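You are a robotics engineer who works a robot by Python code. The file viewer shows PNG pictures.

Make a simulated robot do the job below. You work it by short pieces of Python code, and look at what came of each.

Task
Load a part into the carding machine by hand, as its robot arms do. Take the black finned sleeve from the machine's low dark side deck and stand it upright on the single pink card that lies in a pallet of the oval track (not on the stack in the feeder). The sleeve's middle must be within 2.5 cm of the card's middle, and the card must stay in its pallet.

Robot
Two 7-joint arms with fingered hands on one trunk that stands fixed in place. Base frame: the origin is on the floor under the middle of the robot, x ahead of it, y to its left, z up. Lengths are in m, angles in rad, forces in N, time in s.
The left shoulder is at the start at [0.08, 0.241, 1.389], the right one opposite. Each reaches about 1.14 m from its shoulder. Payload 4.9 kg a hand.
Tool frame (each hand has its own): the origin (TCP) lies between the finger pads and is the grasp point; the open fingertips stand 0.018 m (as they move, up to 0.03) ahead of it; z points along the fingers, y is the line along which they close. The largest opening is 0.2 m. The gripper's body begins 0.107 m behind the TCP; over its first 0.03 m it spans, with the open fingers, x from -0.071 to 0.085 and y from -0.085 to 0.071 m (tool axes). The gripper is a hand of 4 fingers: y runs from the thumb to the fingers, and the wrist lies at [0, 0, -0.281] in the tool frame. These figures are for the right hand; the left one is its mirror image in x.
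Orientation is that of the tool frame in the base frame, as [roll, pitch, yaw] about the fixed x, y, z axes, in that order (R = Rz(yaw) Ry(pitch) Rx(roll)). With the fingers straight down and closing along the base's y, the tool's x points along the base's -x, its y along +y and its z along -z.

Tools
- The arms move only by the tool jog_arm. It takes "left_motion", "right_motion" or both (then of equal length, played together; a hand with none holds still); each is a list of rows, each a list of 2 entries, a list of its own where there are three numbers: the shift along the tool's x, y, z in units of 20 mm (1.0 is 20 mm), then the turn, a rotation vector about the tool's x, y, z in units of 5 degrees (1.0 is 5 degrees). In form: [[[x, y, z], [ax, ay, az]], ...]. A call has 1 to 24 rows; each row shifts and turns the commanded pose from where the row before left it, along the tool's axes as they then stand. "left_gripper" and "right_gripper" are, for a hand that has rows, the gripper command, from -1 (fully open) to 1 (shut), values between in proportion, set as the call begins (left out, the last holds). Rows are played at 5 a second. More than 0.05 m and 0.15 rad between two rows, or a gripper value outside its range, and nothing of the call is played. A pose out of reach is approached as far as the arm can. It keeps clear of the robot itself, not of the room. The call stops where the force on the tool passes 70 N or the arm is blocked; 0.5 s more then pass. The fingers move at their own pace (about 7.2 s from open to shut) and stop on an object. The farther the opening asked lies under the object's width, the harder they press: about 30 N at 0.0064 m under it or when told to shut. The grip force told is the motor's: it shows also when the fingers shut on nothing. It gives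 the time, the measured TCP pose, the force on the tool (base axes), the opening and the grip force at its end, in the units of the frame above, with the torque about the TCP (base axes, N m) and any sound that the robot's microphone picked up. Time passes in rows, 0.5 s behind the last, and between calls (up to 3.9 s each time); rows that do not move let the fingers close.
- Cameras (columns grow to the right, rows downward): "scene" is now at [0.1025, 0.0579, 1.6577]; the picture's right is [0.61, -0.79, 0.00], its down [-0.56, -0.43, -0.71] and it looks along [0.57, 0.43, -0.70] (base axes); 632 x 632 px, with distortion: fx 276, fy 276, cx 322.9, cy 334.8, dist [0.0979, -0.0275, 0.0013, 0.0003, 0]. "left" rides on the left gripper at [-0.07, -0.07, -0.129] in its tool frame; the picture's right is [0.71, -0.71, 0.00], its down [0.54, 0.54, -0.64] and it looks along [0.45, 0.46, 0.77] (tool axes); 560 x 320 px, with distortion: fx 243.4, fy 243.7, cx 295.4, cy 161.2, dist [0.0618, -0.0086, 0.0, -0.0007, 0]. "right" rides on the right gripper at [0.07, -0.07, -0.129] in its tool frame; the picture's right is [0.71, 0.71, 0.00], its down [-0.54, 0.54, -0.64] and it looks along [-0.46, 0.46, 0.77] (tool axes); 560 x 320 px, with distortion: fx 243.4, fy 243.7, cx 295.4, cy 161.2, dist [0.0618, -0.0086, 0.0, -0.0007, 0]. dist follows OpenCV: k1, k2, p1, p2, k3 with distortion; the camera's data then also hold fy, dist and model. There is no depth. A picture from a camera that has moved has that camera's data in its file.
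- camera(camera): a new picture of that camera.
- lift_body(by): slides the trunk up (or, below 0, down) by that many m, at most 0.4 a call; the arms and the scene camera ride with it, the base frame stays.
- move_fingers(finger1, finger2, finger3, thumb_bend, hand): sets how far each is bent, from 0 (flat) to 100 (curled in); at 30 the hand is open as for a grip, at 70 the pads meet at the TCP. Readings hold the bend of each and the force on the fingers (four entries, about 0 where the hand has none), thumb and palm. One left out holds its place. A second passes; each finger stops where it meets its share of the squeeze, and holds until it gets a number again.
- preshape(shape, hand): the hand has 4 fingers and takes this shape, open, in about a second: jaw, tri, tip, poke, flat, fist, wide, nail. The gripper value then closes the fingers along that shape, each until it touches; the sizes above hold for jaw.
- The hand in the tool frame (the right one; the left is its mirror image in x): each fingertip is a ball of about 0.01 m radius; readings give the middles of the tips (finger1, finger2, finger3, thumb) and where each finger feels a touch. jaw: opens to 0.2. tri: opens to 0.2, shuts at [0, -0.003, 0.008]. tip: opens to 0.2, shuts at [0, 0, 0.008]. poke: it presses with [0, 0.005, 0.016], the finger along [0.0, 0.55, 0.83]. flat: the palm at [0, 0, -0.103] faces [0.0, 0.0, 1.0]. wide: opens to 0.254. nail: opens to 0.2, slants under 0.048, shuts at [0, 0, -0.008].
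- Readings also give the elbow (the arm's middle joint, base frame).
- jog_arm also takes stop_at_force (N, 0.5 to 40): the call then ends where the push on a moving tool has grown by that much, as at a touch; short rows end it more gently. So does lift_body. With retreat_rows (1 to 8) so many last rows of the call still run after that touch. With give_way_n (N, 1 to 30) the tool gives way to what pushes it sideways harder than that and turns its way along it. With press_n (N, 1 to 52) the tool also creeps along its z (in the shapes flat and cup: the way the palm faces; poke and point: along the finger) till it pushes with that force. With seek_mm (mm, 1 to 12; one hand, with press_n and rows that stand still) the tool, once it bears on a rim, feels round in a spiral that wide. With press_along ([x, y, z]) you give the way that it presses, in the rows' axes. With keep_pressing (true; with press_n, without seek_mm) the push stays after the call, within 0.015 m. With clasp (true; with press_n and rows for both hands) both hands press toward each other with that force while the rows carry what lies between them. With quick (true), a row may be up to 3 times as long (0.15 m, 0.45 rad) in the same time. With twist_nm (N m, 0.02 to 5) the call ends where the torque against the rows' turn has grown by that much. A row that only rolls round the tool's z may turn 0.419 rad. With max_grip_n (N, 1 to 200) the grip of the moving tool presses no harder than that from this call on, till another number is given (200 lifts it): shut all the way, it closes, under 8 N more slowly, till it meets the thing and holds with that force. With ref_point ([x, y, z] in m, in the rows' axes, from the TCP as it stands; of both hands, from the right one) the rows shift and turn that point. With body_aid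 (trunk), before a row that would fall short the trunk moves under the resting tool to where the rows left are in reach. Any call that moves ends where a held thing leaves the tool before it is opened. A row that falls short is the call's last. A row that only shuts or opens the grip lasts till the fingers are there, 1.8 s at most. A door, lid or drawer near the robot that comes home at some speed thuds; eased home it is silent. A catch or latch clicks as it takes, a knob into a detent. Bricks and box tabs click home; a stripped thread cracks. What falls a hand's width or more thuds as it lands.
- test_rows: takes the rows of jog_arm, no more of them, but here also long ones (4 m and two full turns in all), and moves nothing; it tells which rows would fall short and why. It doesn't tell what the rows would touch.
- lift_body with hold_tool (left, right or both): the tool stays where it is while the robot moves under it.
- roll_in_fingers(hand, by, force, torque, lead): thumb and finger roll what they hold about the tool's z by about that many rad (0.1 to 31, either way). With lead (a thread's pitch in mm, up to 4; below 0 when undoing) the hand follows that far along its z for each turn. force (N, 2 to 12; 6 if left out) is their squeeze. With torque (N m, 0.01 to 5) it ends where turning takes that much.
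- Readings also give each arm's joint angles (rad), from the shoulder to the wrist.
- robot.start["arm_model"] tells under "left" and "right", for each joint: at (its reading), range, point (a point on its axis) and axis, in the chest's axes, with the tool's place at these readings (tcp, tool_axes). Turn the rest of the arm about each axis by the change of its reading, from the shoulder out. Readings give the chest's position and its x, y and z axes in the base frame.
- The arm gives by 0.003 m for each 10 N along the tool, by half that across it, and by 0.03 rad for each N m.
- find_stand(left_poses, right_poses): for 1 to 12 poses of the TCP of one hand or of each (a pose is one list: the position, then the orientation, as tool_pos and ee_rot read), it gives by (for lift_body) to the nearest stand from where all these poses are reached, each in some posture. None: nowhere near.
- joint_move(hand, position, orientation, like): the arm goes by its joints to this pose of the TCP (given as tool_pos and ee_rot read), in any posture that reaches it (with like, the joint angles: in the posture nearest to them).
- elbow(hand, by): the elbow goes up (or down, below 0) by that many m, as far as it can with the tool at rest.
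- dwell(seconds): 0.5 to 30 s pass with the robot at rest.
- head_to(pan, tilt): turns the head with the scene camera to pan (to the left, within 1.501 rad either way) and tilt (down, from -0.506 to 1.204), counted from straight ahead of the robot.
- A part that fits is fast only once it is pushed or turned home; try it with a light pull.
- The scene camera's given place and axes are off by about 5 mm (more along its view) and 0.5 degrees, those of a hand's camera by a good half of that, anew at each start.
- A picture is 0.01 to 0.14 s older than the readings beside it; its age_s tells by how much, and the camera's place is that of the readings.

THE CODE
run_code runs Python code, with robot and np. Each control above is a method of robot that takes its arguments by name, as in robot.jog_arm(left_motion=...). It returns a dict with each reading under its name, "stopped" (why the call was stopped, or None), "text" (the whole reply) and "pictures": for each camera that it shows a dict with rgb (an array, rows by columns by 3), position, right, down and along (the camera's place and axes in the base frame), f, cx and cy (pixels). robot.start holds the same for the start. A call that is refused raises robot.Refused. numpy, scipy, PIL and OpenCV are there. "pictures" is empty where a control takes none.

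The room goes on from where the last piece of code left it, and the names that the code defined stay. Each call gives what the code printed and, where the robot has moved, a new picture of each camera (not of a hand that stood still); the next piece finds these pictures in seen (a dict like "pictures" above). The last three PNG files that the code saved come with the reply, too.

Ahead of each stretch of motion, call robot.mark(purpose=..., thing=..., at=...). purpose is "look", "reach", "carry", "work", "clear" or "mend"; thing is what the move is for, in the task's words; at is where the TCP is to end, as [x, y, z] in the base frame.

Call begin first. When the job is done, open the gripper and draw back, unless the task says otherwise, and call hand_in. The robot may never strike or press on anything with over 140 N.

Request:
begin()

```text
The code runs in /workdir/runs/start0.
time: 0.0
left_tool_pos: [0.4631, 0.6688, 1.1791]
left_ee_rot: [-3.14, -0.001, -3.14]
left_ft_force: [-1.3, 0.2, 0.4]
left_wrist_torque: [-0.01, -0.03, 0.0]
left_finger_gap: 0.1997
left_finger_force: 0.0
left_shape: jaw
left_bend: [30.0, 30.0, 30.0, 30.0]
left_finger forces: [0.1, 0.0, 0.0, 0.0, 0.0, 0.0]
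left_fingertips: [[-0.11, 0.0001, 0.0085], [-0.0004, 0.1106, 0.0078], [0.1099, -0.0004, 0.0079], [0.0006, -0.1098, 0.0075]]
left_joint angles: [1.71, 1.484, -1.33, 1.887, -1.583, 1.824, -1.405]
left_elbow: [0.0557, 0.6883, 1.3607]
right_tool_pos: [0.6777, 0.0192, 1.1684]
right_ee_rot: [-3.141, -0.001, 3.141]
right_ft_force: [0.5, -0.4, -0.5]
right_wrist_torque: [-0.01, 0.01, 0.02]
right_finger_gap: 0.2
right_finger_force: 0.0
right_shape: jaw
right_bend: [30.0, 30.0, 30.0, 30.0]
right_finger forces: [0.0, 0.0, 0.0, 0.1, 0.0, 0.0]
right_fingertips: [[0.1093, 0.0001, 0.0076], [-0.0003, 0.109, 0.0079], [-0.1086, -0.0007, 0.0079], [0.0001, -0.1106, 0.0088]]
right_joint angles: [-1.189, 1.696, 1.559, 1.639, 1.449, 1.574, 1.119]
right_elbow: [0.2855, 0.1572, 1.4475]
trunk travel left (down, up): [-0.407, 0.433]
chest position: [0.0042, 0.0064, 1.3891]
chest axes: [[1.0, 0.0004, -0.0032], [-0.0004, 1.0, -0.0039], [0.0032, 0.0039, 1.0]]
head pan, tilt: [0.653, 0.77]
at 0 s; pictures: scene, right, left
```

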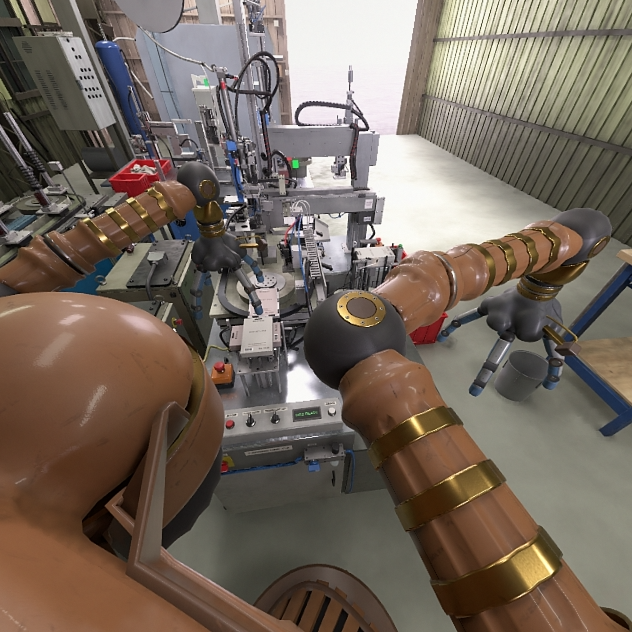

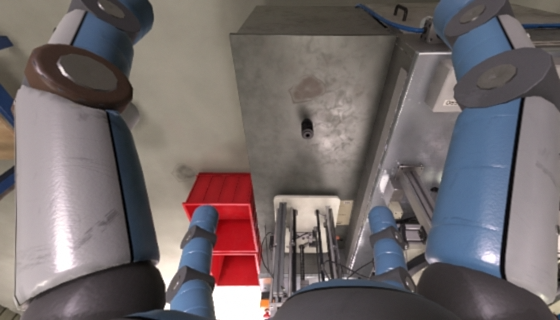

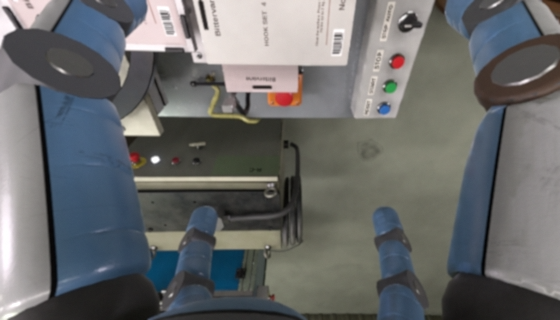

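```python
from PIL import Image
import cv2
P=robot.start['pictures']
for k,v in P.items():
    print(k,{a:b for a,b in v.items() if a!='rgb'})
def save(im,name,box=None,s=3):
    I=Image.fromarray(np.asarray(im).astype(np.uint8))
    if box: I=I.crop(box)
    I=I.resize((int(I.width*s),int(I.height*s)),Image.BICUBIC); I.save(name)
save(P['scene']['rgb'],'a.png',(180,180,440,480),4)
save(P['right']['rgb'],'b.png',None,2.5)
save(P['left']['rgb'],'c.png',None,2.5)
print(robot.start['arm_model'])
print(robot.start.keys())
```

```text
scene {'position': array([0.1025, 0.0579, 1.6577]), 'right': array([ 0.6073, -0.7945,  0.0012]), 'down': array([-0.5553, -0.4255, -0.7146]), 'along': array([ 0.5682,  0.4333, -0.6996]), 'f': 276.0, 'cx': 322.9, 'cy': 334.8, 'fy': 276.0, 'dist': array([ 0.0979, -0.0275,  0.0013,  0.0003,  0.    ]), 'model': 'radial', 'age_s': 0.032}
right {'position': array([ 0.6092, -0.0511,  1.2991]), 'right': array([-0.7071,  0.7071,  0.    ]), 'down': array([0.5417, 0.5417, 0.6427]), 'along': array([ 0.4545,  0.4545, -0.7661]), 'f': 243.4, 'cx': 295.4, 'cy': 161.2, 'fy': 243.7, 'dist': array([ 0.0618, -0.0086,  0.    , -0.0007,  0.    ]), 'model': 'radial', 'age_s': 0.042}
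left {'position': array([0.5321, 0.6002, 1.3079]), 'right': array([-0.706 , -0.7082,  0.0008]), 'down': array([-0.5419,  0.541 ,  0.6432]), 'along': array([-0.456 ,  0.4537, -0.7657]), 'f': 243.4, 'cx': 295.4, 'cy': 161.2, 'fy': 243.7, 'dist': array([ 0.0618, -0.0086,  0.    , -0.0007,  0.    ]), 'model': 'radial', 'age_s': 0.043}
{'left': {'at': [1.7106, 1.48405, -1.33064, 1.8867, -1.58266, 1.82439, -1.40569], 'range': [[-1.8675, 1.8675], [-1.15192, 2.16421], [-2.56563, 2.56563], [0.03491, 2.56563], [-2.86234, 2.86234], [-2.00713, 2.00713], [-3.00197, 3.00197]], 'point': [[0.0752, 0.235, 0.1116], [0.0755, 0.2355, 0.0013], [0.0569, 0.3679, -0.0098], [0.0533, 0.6832, -0.0259], [0.1861, 0.703, 0.0076], [0.4539, 0.6582, 0.0791], [0.4542, 0.6587, 0.0091]], 'axis': [[-0.0032, -0.0039, 1.0], [0.9902, 0.1393, 0.0037], [0.1385, -0.9869, 0.0831], [0.2504, -0.0463, -0.967], [-0.9538, 0.1595, -0.2547], [0.163, 0.9866, 0.0073], [-0.005, -0.0066, 1.0]], 'slides': [False, False, False, False, False, False, False], 'tcp': [0.4553, 0.66, -0.2016], 'tool_axes': [[-1.0, -0.0013, -0.005], [-0.0013, 1.0, 0.0066], [0.005, 0.0066, -1.0]]}, 'right': {'at': [-1.18857, 1.69611, 1.55858, 1.63886, 1.44862, 1.57376, 1.11963], 'range': [[-1.8675, 1.8675], [-1.15192, 2.16421], [-2.56563, 2.56563], [0.03491, 2.56563], [-2.86234, 2.86234], [-2.00713, 2.00713], [-3.00197, 3.00197]], 'point': [[0.0752, -0.2468, 0.1097], [0.0755, -0.2464, -0.0006], [0.1251, -0.123, 0.0168], [0.2792, 0.1495, 0.058], [0.416, 0.1289, 0.064], [0.6686, 0.0065, 0.0654], [0.669, 0.0069, -0.0046]], 'axis': [[0.0032, 0.0039, -1.0], [0.9278, -0.373, 0.0015], [0.3697, 0.9201, 0.1297], [0.0611, 0.1152, -0.9915], [0.8999, -0.4361, 0.0048], [0.4361, 0.8999, 0.0085], [0.0054, 0.0068, -1.0]], 'slides': [False, False, False, False, False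, False, False], 'tcp': [0.6701, 0.0084, -0.2153], 'tool_axes': [[-1.0, 0.0001, -0.0054], [0.0, 1.0, 0.0068], [0.0054, 0.0068, -1.0]]}}
dict_keys(['stopped', 'text', 'time', 'left_tool_pos', 'left_ee_rot', 'left_ft_force', 'left_wrist_torque', 'left_finger_gap', 'left_finger_force', 'left_shape', 'left_bend', 'left_finger forces', 'left_fingertips', 'left_joint angles', 'left_elbow', 'right_tool_pos', 'right_ee_rot', 'right_ft_force', 'right_wrist_torque', 'right_finger_gap', 'right_finger_force', 'right_shape', 'right_bend', 'right_finger forces', 'right_fingertips', 'right_joint angles', 'right_elbow', 'trunk travel left (down, up)', 'chest position', 'chest axes', 'head pan, tilt', 'pictures', 'arm_model'])
at 0 s; pictures: a.png, b.png, c.png
```

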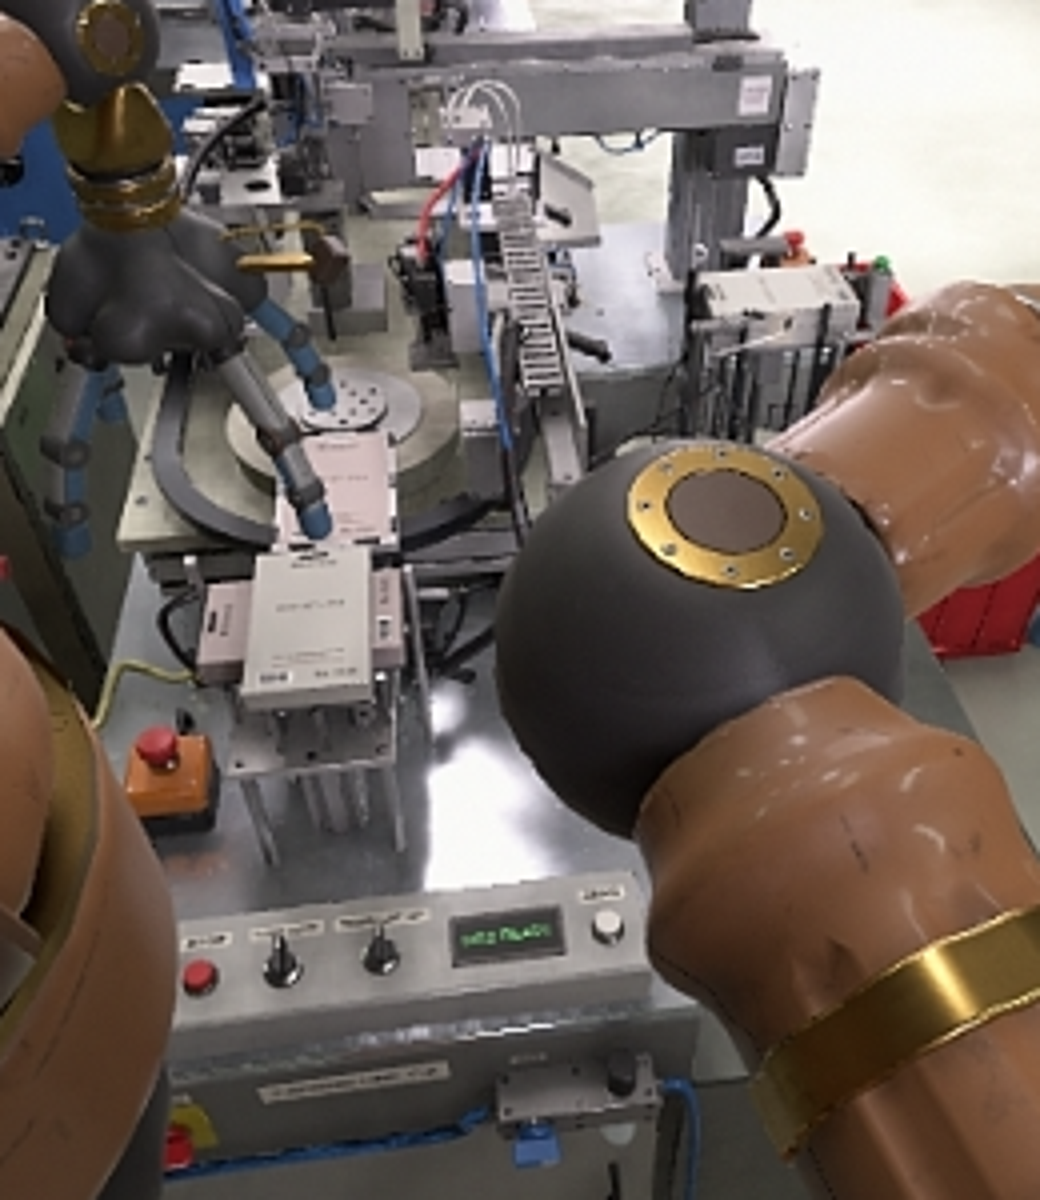

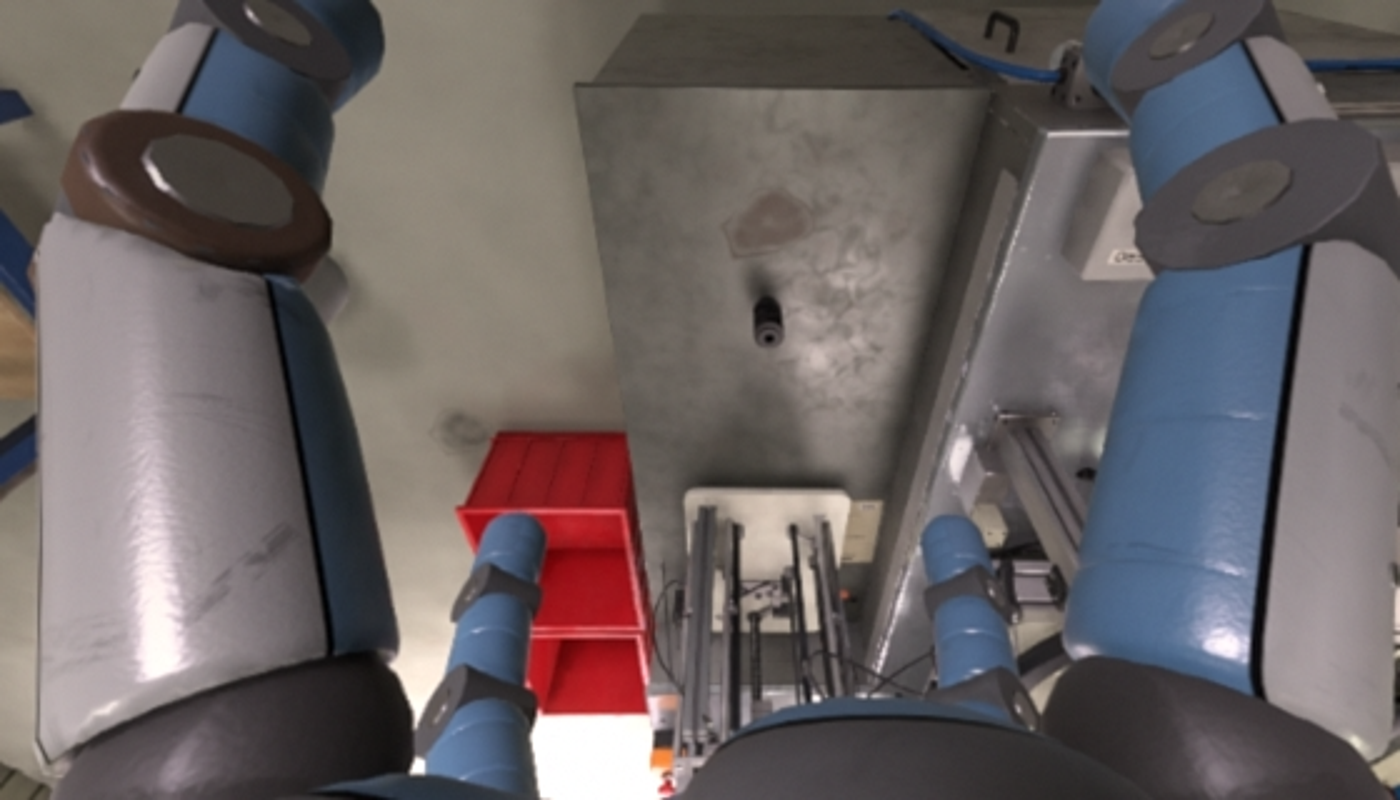

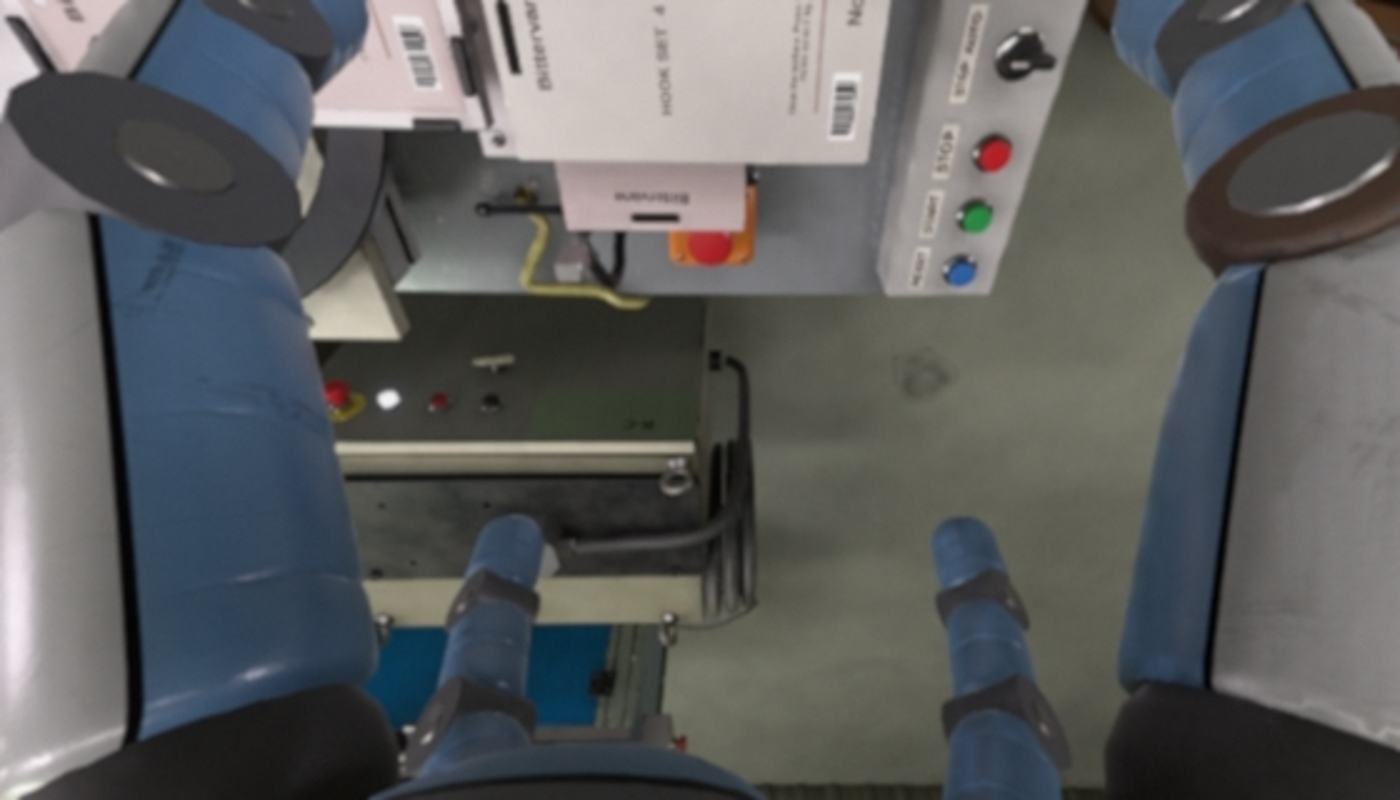

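```python
def K_of(c): return np.array([[c['f'],0,c['cx']],[0,c.get('fy',c['f']),c['cy']],[0,0,1.]])
def Rc(c): return np.array([c['right'],c['down'],c['along']]).T
def ray(c,uv):
    p=cv2.undistortPointsIter(np.array([[uv]],float),K_of(c),np.array(c['dist'],float),None,None,(3,100,1e-9))[0,0]
    d=Rc(c)@np.array([p[0],p[1],1.]); return np.array(c['position'],float),d/np.linalg.norm(d)
def onz(c,uv,z):
    o,d=ray(c,uv); return o+d*(z-o[2])/d[2]
def proj(c,X):
    X=np.atleast_2d(X).astype(float); Y=(X-c['position'])@np.linalg.inv(Rc(c)).T
    return cv2.projectPoints(Y,np.zeros(3),np.zeros(3),K_of(c),np.array(c['dist'],float))[0][:,0]
def tri(*obs):
    A=np.zeros((3,3));b=np.zeros(3);rs=[]
    for c,uv in obs:
        o,d=ray(c,uv);M=np.eye(3)-np.outer(d,d);A+=M;b+=M@o;rs.append((o,M))
    X=np.linalg.solve(A,b); return X,[float(np.linalg.norm(M@(X-o))) for o,M in rs]
from PIL import ImageDraw
def zoom(c,name,box,s=8,step=10,pts=None,gain=1.0):
    im=np.clip(np.asarray(c['rgb']).astype(float)*gain,0,255).astype(np.uint8)
    I=Image.fromarray(im).crop(box); I=I.resize((int(I.width*s),int(I.height*s)),Image.BICUBIC)
    D=ImageDraw.Draw(I)
    for x in range((box[0]//step+1)*step,box[2],step):
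        X=(x-box[0]+.5)*s; D.line([X,0,X,8],fill='yellow'); D.text((X+2,8),str(x),fill='yellow')
    for y in range((box[1]//step+1)*step,box[3],step):
        Y=(y-box[1]+.5)*s; D.line([0,Y,8,Y],fill='yellow'); D.text((10,Y-4),str(y),fill='yellow')
    if pts is not None:
        for p in pts:
            X=(p[0]-box[0]+.5)*s;Y=(p[1]-box[1]+.5)*s; D.ellipse([X-3,Y-3,X+3,Y+3],outline='lime')
    I.save(name)
np.set_printoptions(precision=4,suppress=True)
S0,R0,L0=P['scene'],P['right'],P['left']
zoom(S0,'a.png',(215,265,305,385),10)
zoom(R0,'b.png',(285,105,330,150),16,5,gain=1.6)
zoom(L0,'c.png',(0,0,360,130),4,20)
```

```text
at 0 s; pictures: a.png, b.png, c.png
```

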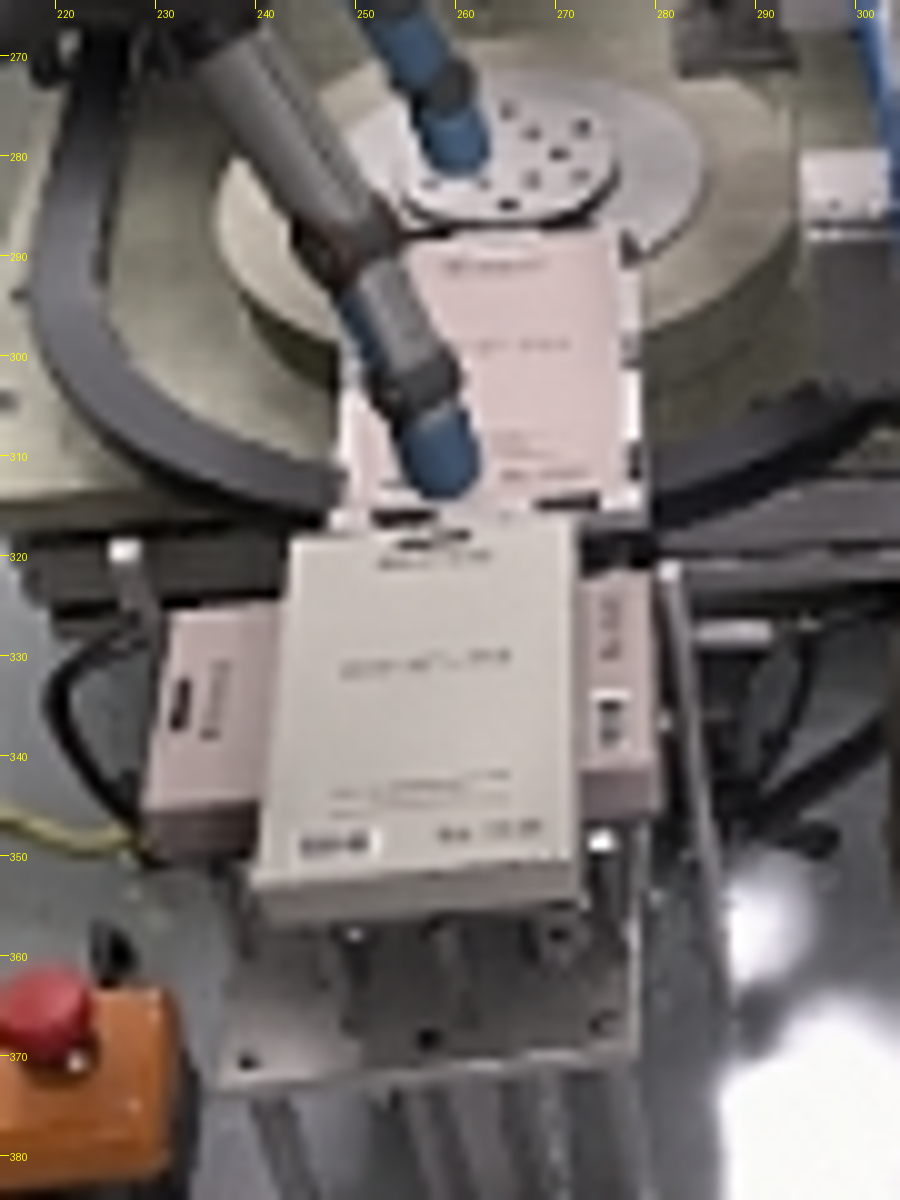

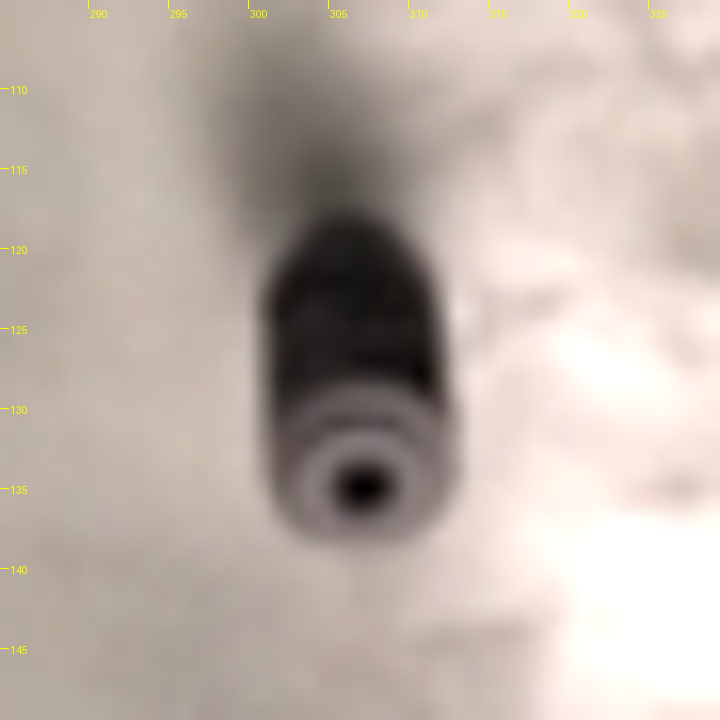

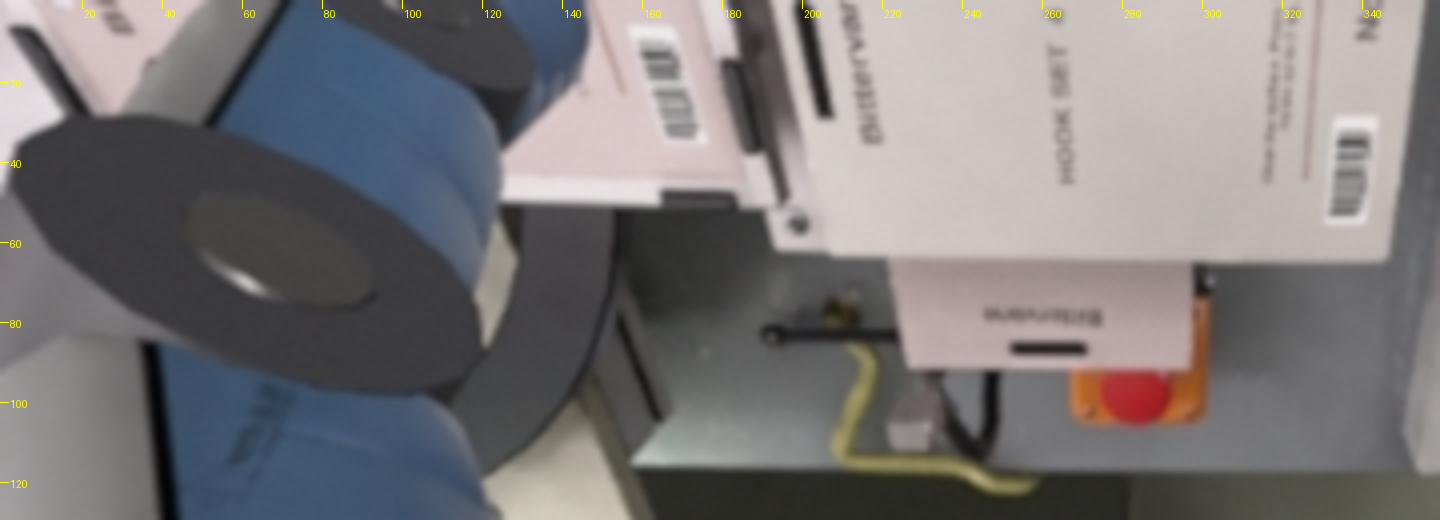

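```python
for n,a,b in [('grey NL',(239.5,352.7),(346.5,64.5)),('grey FL',(243.5,318.3),(206.5,63)),('grey bar',(248,348.8),(337.5,42)),
 ('pinkstack NL',(228.8,345.3),(297,91.5)),('pinkstack FL',(231.5,325.3),(226,91)),('card NL',(249.3,315),(183.5,44)),('stop',(255,316.2),(185,26)),
 ('estop',(219,365),(283.5,97)),('STOP',(229.5,424),(397.5,61))]:
    print(n,*tri((S0,a),(L0,b)))
zoom(S0,'a.png',(290,370,400,500),8)
zoom(R0,'b.png',(340,0,480,150),7,10,gain=1.3)
zoom(S0,'c.png',(200,110,410,330),5,10)
```

```text
grey NL [0.4131 0.6288 0.9968] [0.0002907856741514069, 0.0002907856741514545]
grey FL [0.536  0.753  0.9913] [0.00034455571167969914, 0.00034455571167954393]
grey bar [0.4409 0.6209 0.9962] [0.00030319620739776367, 0.0003031962073977454]
pinkstack NL [0.4246 0.7036 0.9737] [0.0006382671132879797, 0.0006382671132880048]
pinkstack FL [0.496  0.7764 0.9726] [0.00010106268666489987, 0.00010106268666464709]
card NL [0.5667 0.7574 0.984 ] [0.0003303840685445473, 0.0003303840685446396]
stop [0.5757 0.7385 0.982 ] [0.0006230001726454381, 0.0006230001726455825]
estop [0.396  0.7687 0.8501] [0.001327668712401862, 0.0013276687124019833]
STOP [0.2766 0.5725 0.811 ] [0.0006771738201327966, 0.0006771738201328294]
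at 0 s; pictures: a.png, b.png, c.png
```

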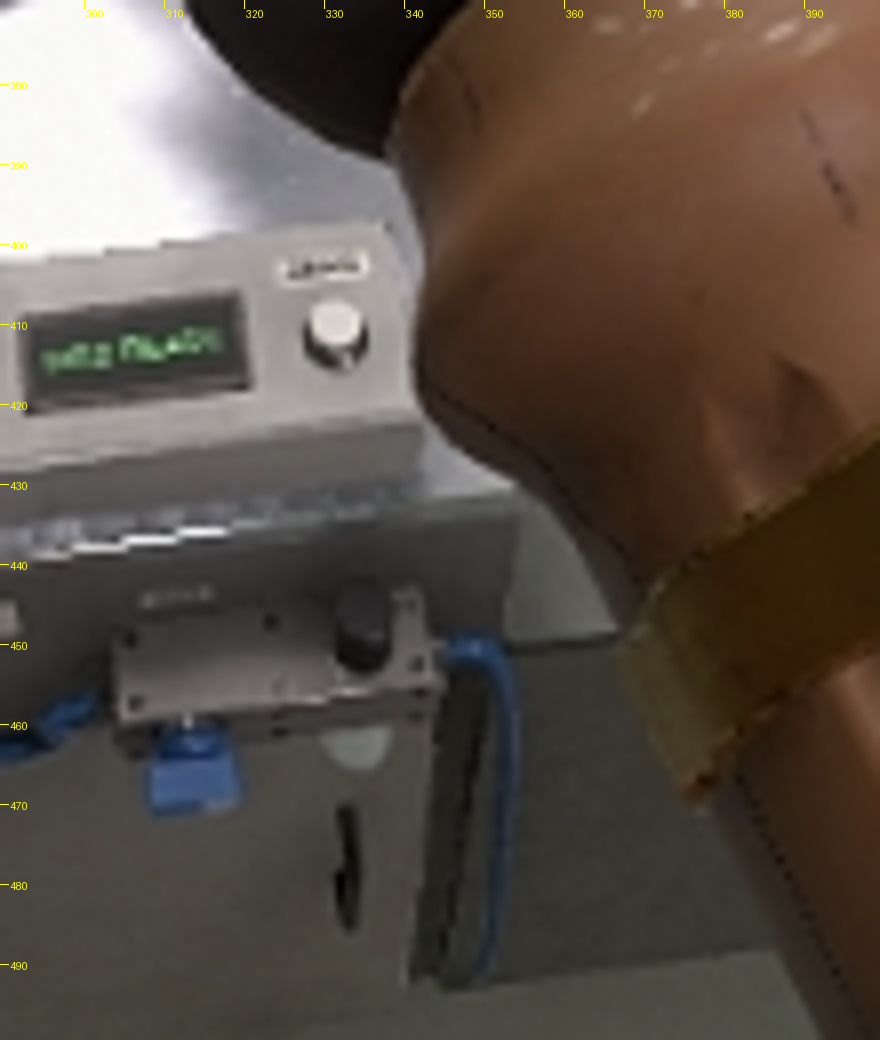

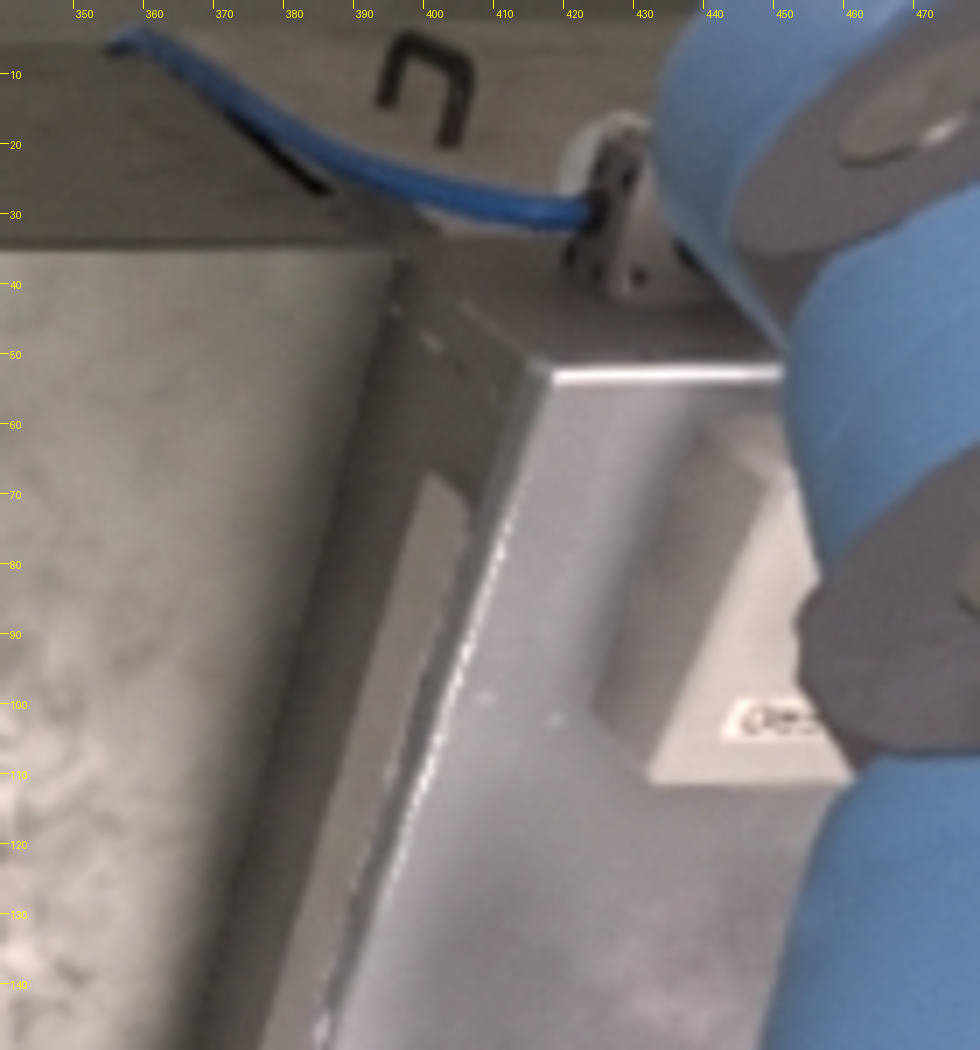

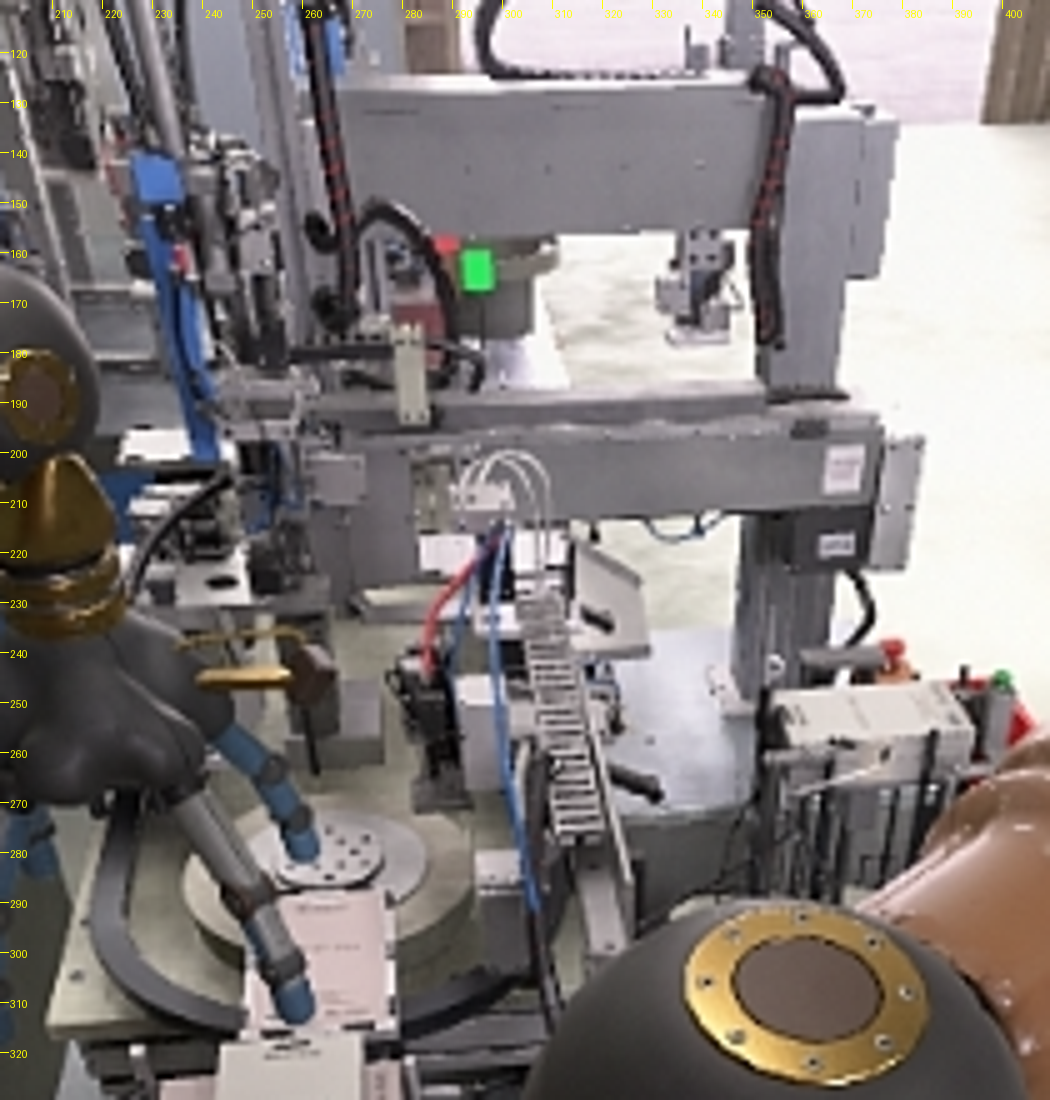

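```python
U=np.array([1,1,0])/2**.5;V=np.array([-1,1,0])/2**.5
def uv(X): return np.array([X@U,X@V,X[2]])
for n,a,b in [('table corner',(354.5,431),(418,53)),('panel',(338,397.3),(432,111)),('deck foot',(345,492.8),(352,6))]:
    X,e=tri((S0,a),(R0,b));print(n,X,uv(X),e)
for z in (0.5,0.55,0.6,0.62,0.65,0.7):
    print(z,uv(onz(S0,(353,449.8),z)),uv(onz(S0,(366,448.6),z)),uv(onz(R0,(394,35),z)),uv(onz(R0,(230,34),z)),'sleeve',onz(R0,(306.3,122),z))
for p in [(249.3,315),(276.5,313.5),(276,287.2),(255,288),(263,300)]:
    X=onz(S0,p,0.981);print(p,X,uv(X))
for p in [(183.5,44),(124,43),(7,0),(25,27)]:
    X=onz(L0,p,0.981);print(p,X,uv(X))
```

```text
table corner [0.539  0.2525 0.7357] [ 0.5597 -0.2026  0.7357] [0.00246968004421405, 0.002469680044213943]
panel [0.5822 0.3558 0.7972] [ 0.6633 -0.1601  0.7972] [0.004162160960705329, 0.004162160960705447]
deck foot [0.5627 0.259  0.0102] [ 0.581  -0.2147  0.0102] [0.0020782826720311984, 0.002078282672031268]
0.5 [ 0.5922 -0.223   0.5   ] [ 0.5904 -0.2777  0.5   ] [ 0.5815 -0.1769  0.5   ] [ 0.5776 -0.659   0.5   ] sleeve [0.918  0.3158 0.5   ]
0.55 [ 0.5715 -0.2147  0.55  ] [ 0.5698 -0.267   0.55  ] [ 0.5698 -0.195   0.55  ] [ 0.5661 -0.647   0.55  ] sleeve [0.8986 0.2928 0.55  ]
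0.6 [ 0.5509 -0.2064  0.6   ] [ 0.5492 -0.2564  0.6   ] [ 0.5581 -0.2132  0.6   ] [ 0.5547 -0.635   0.6   ] sleeve [0.8793 0.2699 0.6   ]
0.62 [ 0.5426 -0.2031  0.62  ] [ 0.541  -0.2522  0.62  ] [ 0.5534 -0.2204  0.62  ] [ 0.5501 -0.6301  0.62  ] sleeve [0.8716 0.2607 0.62  ]
0.65 [ 0.5302 -0.1982  0.65  ] [ 0.5286 -0.2458  0.65  ] [ 0.5464 -0.2313  0.65  ] [ 0.5432 -0.6229  0.65  ] sleeve [0.86   0.2469 0.65  ]
0.7 [ 0.5095 -0.1899  0.7   ] [ 0.508  -0.2352  0.7   ] [ 0.5347 -0.2495  0.7   ] [ 0.5318 -0.6109  0.7   ] sleeve [0.8407 0.224  0.7   ]
(249.3, 315) [0.5686 0.7608 0.981 ] [0.94   0.1359 0.981 ]
(276.5, 313.5) [0.6369 0.6868 0.981 ] [0.936  0.0353 0.981 ]
(276, 287.2) [0.7601 0.8091 0.981 ] [1.1096 0.0347 0.981 ]
(255, 288) [0.702  0.8739 0.981 ] [1.1143 0.1216 0.981 ]
(263, 300) [0.6645 0.7878 0.981 ] [1.027  0.0872 0.981 ]
(183.5, 44) [0.5672 0.7586 0.981 ] [0.9375 0.1353 0.981 ]
(124, 43) [0.6165 0.8089 0.981 ] [1.0079 0.1361 0.981 ]
(7, 0) [0.7156 0.8534 0.981 ] [1.1095 0.0974 0.981 ]
(25, 27) [0.6977 0.8713 0.981 ] [1.1095 0.1227 0.981 ]
at 0 s; pictures: none, as the robot has not moved
```

```python
for n,p,z in [('bench foot',(603,433),0),('bench foot2',(552,362),0),('bench top',(617,253),.85),('bench top',(617,253),.75),('bucket',(515,392),0)]:
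    print(n,onz(S0,p,z))
down=[np.pi,0,np.pi]
for h in ('left','right'):
    for ps in ([[0.885,0.275,0.63]+down],[[0.664,0.785,1.02]+down],[[0.885,0.275,0.63]+down,[0.664,0.785,1.02]+down,[0.664,0.785,1.15]+down]):
        try:
            r=robot.find_stand(**{h+'_poses':ps});print(h,ps,r['text'])
        except Exception as e: print(h,e)
zoom(S0,'a.png',(420,150,632,480),3,20)
```

```text
bench foot [ 1.8037 -0.7566  0.    ]
bench foot2 [ 2.2603 -0.4475  0.    ]
bench top [ 2.2431 -0.3257  0.85  ]
bench top [ 2.5081 -0.3731  0.75  ]
bucket [ 1.8059 -0.3004  0.    ]
left [[0.885, 0.275, 0.63, 3.141592653589793, 0, 3.141592653589793]] by: -0.4
left [[0.664, 0.785, 1.02, 3.141592653589793, 0, 3.141592653589793]] by: 0.0
left [[0.885, 0.275, 0.63, 3.141592653589793, 0, 3.141592653589793], [0.664, 0.785, 1.02, 3.141592653589793, 0, 3.141592653589793], [0.664, 0.785, 1.15, 3.141592653589793, 0, 3.141592653589793]] by: None
right [[0.885, 0.275, 0.63, 3.141592653589793, 0, 3.141592653589793]] by: None
right [[0.664, 0.785, 1.02, 3.141592653589793, 0, 3.141592653589793]] by: None
right [[0.885, 0.275, 0.63, 3.141592653589793, 0, 3.141592653589793], [0.664, 0.785, 1.02, 3.141592653589793, 0, 3.141592653589793], [0.664, 0.785, 1.15, 3.141592653589793, 0, 3.141592653589793]] by: None
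at 0 s; pictures: scene, a.png
```

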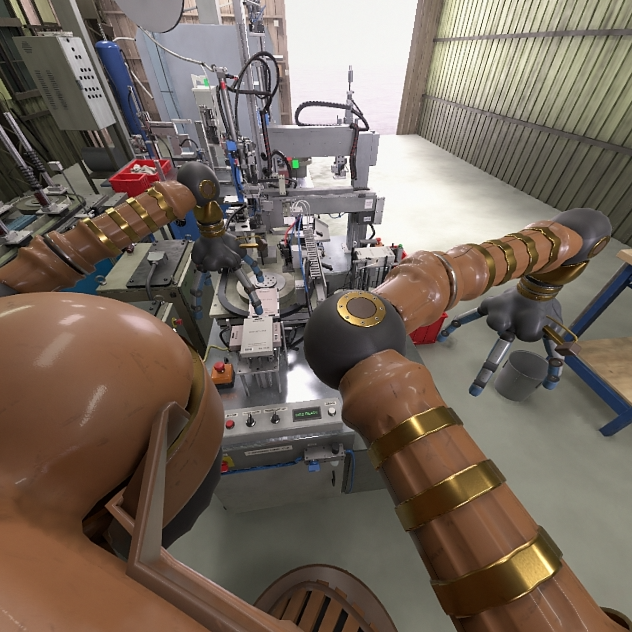

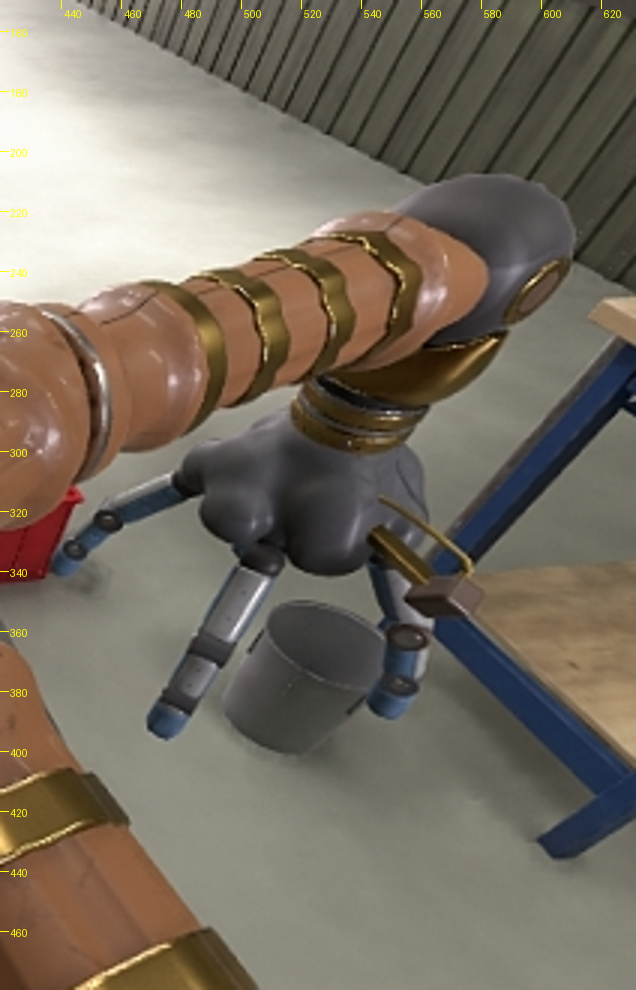

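```python
from scipy.spatial.transform import Rotation as Rot, Slerp
last=dict(robot.start)
def pose(h,r=None):
    r=r or last
    return np.array(r[h+'_tool_pos'],float),Rot.from_euler('xyz',r[h+'_ee_rot'])
def Rdown(yawdeg=0): return Rot.from_euler('z',yawdeg,degrees=True)*Rot.from_euler('xyz',[np.pi,0,np.pi])
def rows_from(p0,r0,ps,rs):
    out=[]
    for p,r in zip(ps,rs):
        d=r0.inv().apply(p-p0); w=(r0.inv()*r).as_rotvec()
        assert np.linalg.norm(d)<0.05 and np.linalg.norm(w)<0.15,(d,w)
        out.append([(d/0.02).tolist(),(np.degrees(w)/5).tolist()]); p0,r0=p,r
    return out
def ease(n,a=0.3):
    t=np.linspace(0,1,2001); v=np.minimum(1,np.minimum(t,1-t)/a); v=np.sin(v*np.pi/2); s=np.cumsum(v); s/=s[-1]
    return np.interp(np.arange(1,n+1)/n,t,s)
from math import comb
def bez(ctrl,s):
    ctrl=np.array(ctrl,float);n=len(ctrl)-1;t=np.linspace(0,1,801)
    C=sum(comb(n,i)*((1-t)**(n-i)*t**i)[:,None]*ctrl[i] for i in range(n+1))
    L=np.r_[0,np.cumsum(np.linalg.norm(np.diff(C,axis=0),axis=1))]+1e-12*t
    return np.array([np.interp(s*L[-1],L,C[:,k]) for k in range(3)]).T
def plan(h,ctrl,r1,n):
    p0,r0=pose(h);s=ease(n);ps=bez([p0]+list(ctrl),s)
    rs=Slerp([0,1],Rot.concatenate([r0,r1]))(np.clip(s,0,1))
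    return rows_from(p0,r0,ps,rs),ps
def show(r,h='left'):
    global last
    last={**last,**r}
    print('stopped',r['stopped'],'t',r.get('time'))
    for k in r:
        if k.startswith(h) or k.startswith('trunk') or k=='chest position': print(' ',k,r[k])
def xy(u,v,z): return u*U+v*V+np.array([0,0,z])
rowsR,ps=plan('right',[[0.74,-0.16,1.168],[0.72,-0.35,1.168]],Rdown(25),13)
print(robot.test_rows(right_motion=rowsR)['text'])
print(uv(onz(R0,(408,170),0.736)))
```

```text
every row is in reach
right fingertips at the last pose, as now bent (base frame): [[0.62, -0.399, 1.161], [0.673, -0.254, 1.161], [0.818, -0.307, 1.162], [0.765, -0.453, 1.162]]
[ 0.9024 -0.1204  0.736 ]
at 0 s; pictures: scene
```

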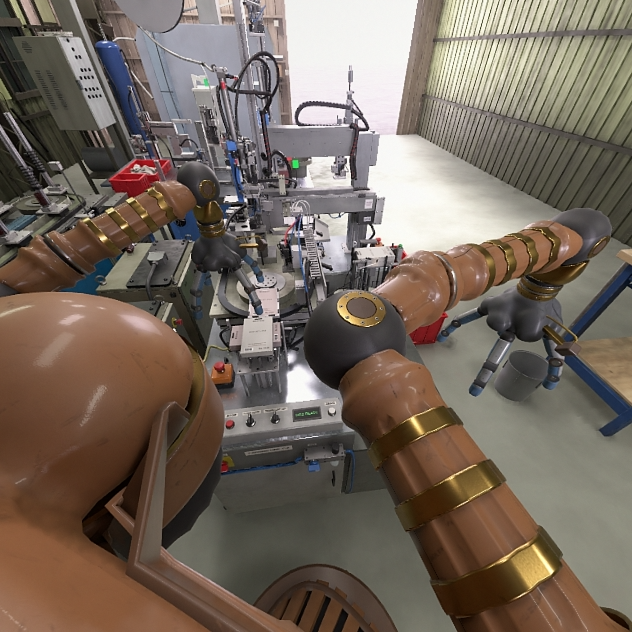

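```python
robot.mark(purpose='clear',thing='right arm, out of the way to the black finned sleeve',at=[0.72,-0.35,1.168])
r=robot.jog_arm(right_motion=rowsR);show(r,'right')
```

```text
stopped None t 3.7
  right_tool_pos [0.7208, -0.3548, 1.1694]
  right_ee_rot [3.138, 0.0, -2.702]
  right_ft_force [-0.5, 0.1, 0.7]
  right_wrist_torque [0.0, 0.0, -0.01]
  right_finger_gap 0.2
  right_finger_force 0.0
  right_shape jaw
  right_bend [30.0, 30.0, 30.0, 30.0]
  right_finger forces [0.0, 0.0, 0.0, 0.1, 0.1, 0.0]
  right_fingertips [[0.1093, 0.0001, 0.0076], [-0.0003, 0.109, 0.0079], [-0.1086, -0.0007, 0.0079], [0.0001, -0.1106, 0.0088]]
  right_joint angles [-0.599, 1.735, 1.599, 1.635, 1.414, 1.534, 0.101]
  right_elbow [0.4692, -0.027, 1.4606]
  right joints allow a turn about the tool's z of [2.793, -3.316]
  trunk travel left (down, up) [-0.407, 0.433]
  chest position [0.0062, 0.0037, 1.3883]
at 4 s; pictures: scene, right
```

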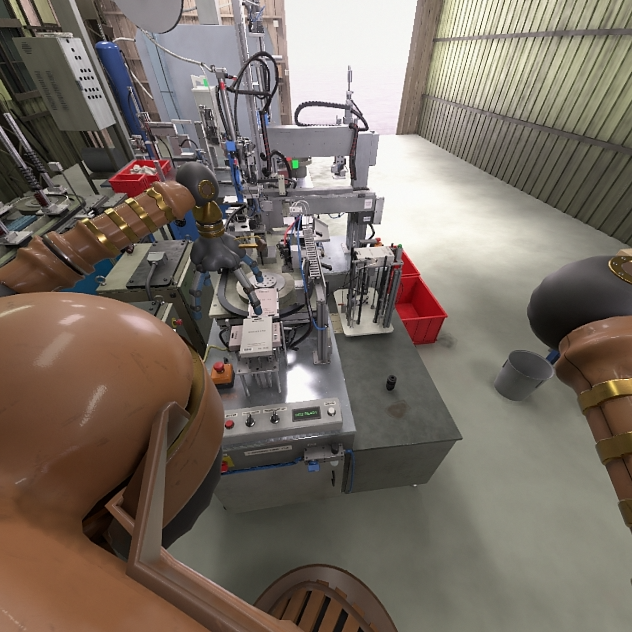

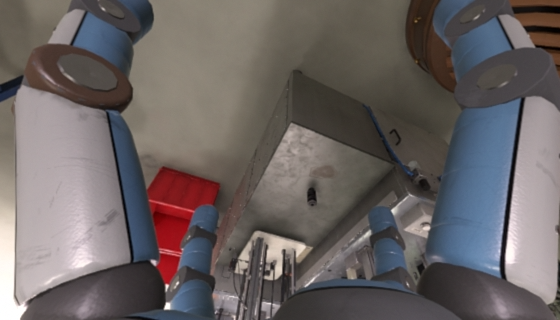

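```python
S1,R1=seen['scene'],seen['right']
zoom(S1,'a.png',(375,365,410,400),20,5,gain=1.8)
zoom(R1,'b.png',(295,180,330,215),20,5,gain=1.6)
zoom(S1,'c.png',(270,190,410,380),6,10,gain=1.1)
```

```text
at 4 s; pictures: a.png, b.png, c.png
```

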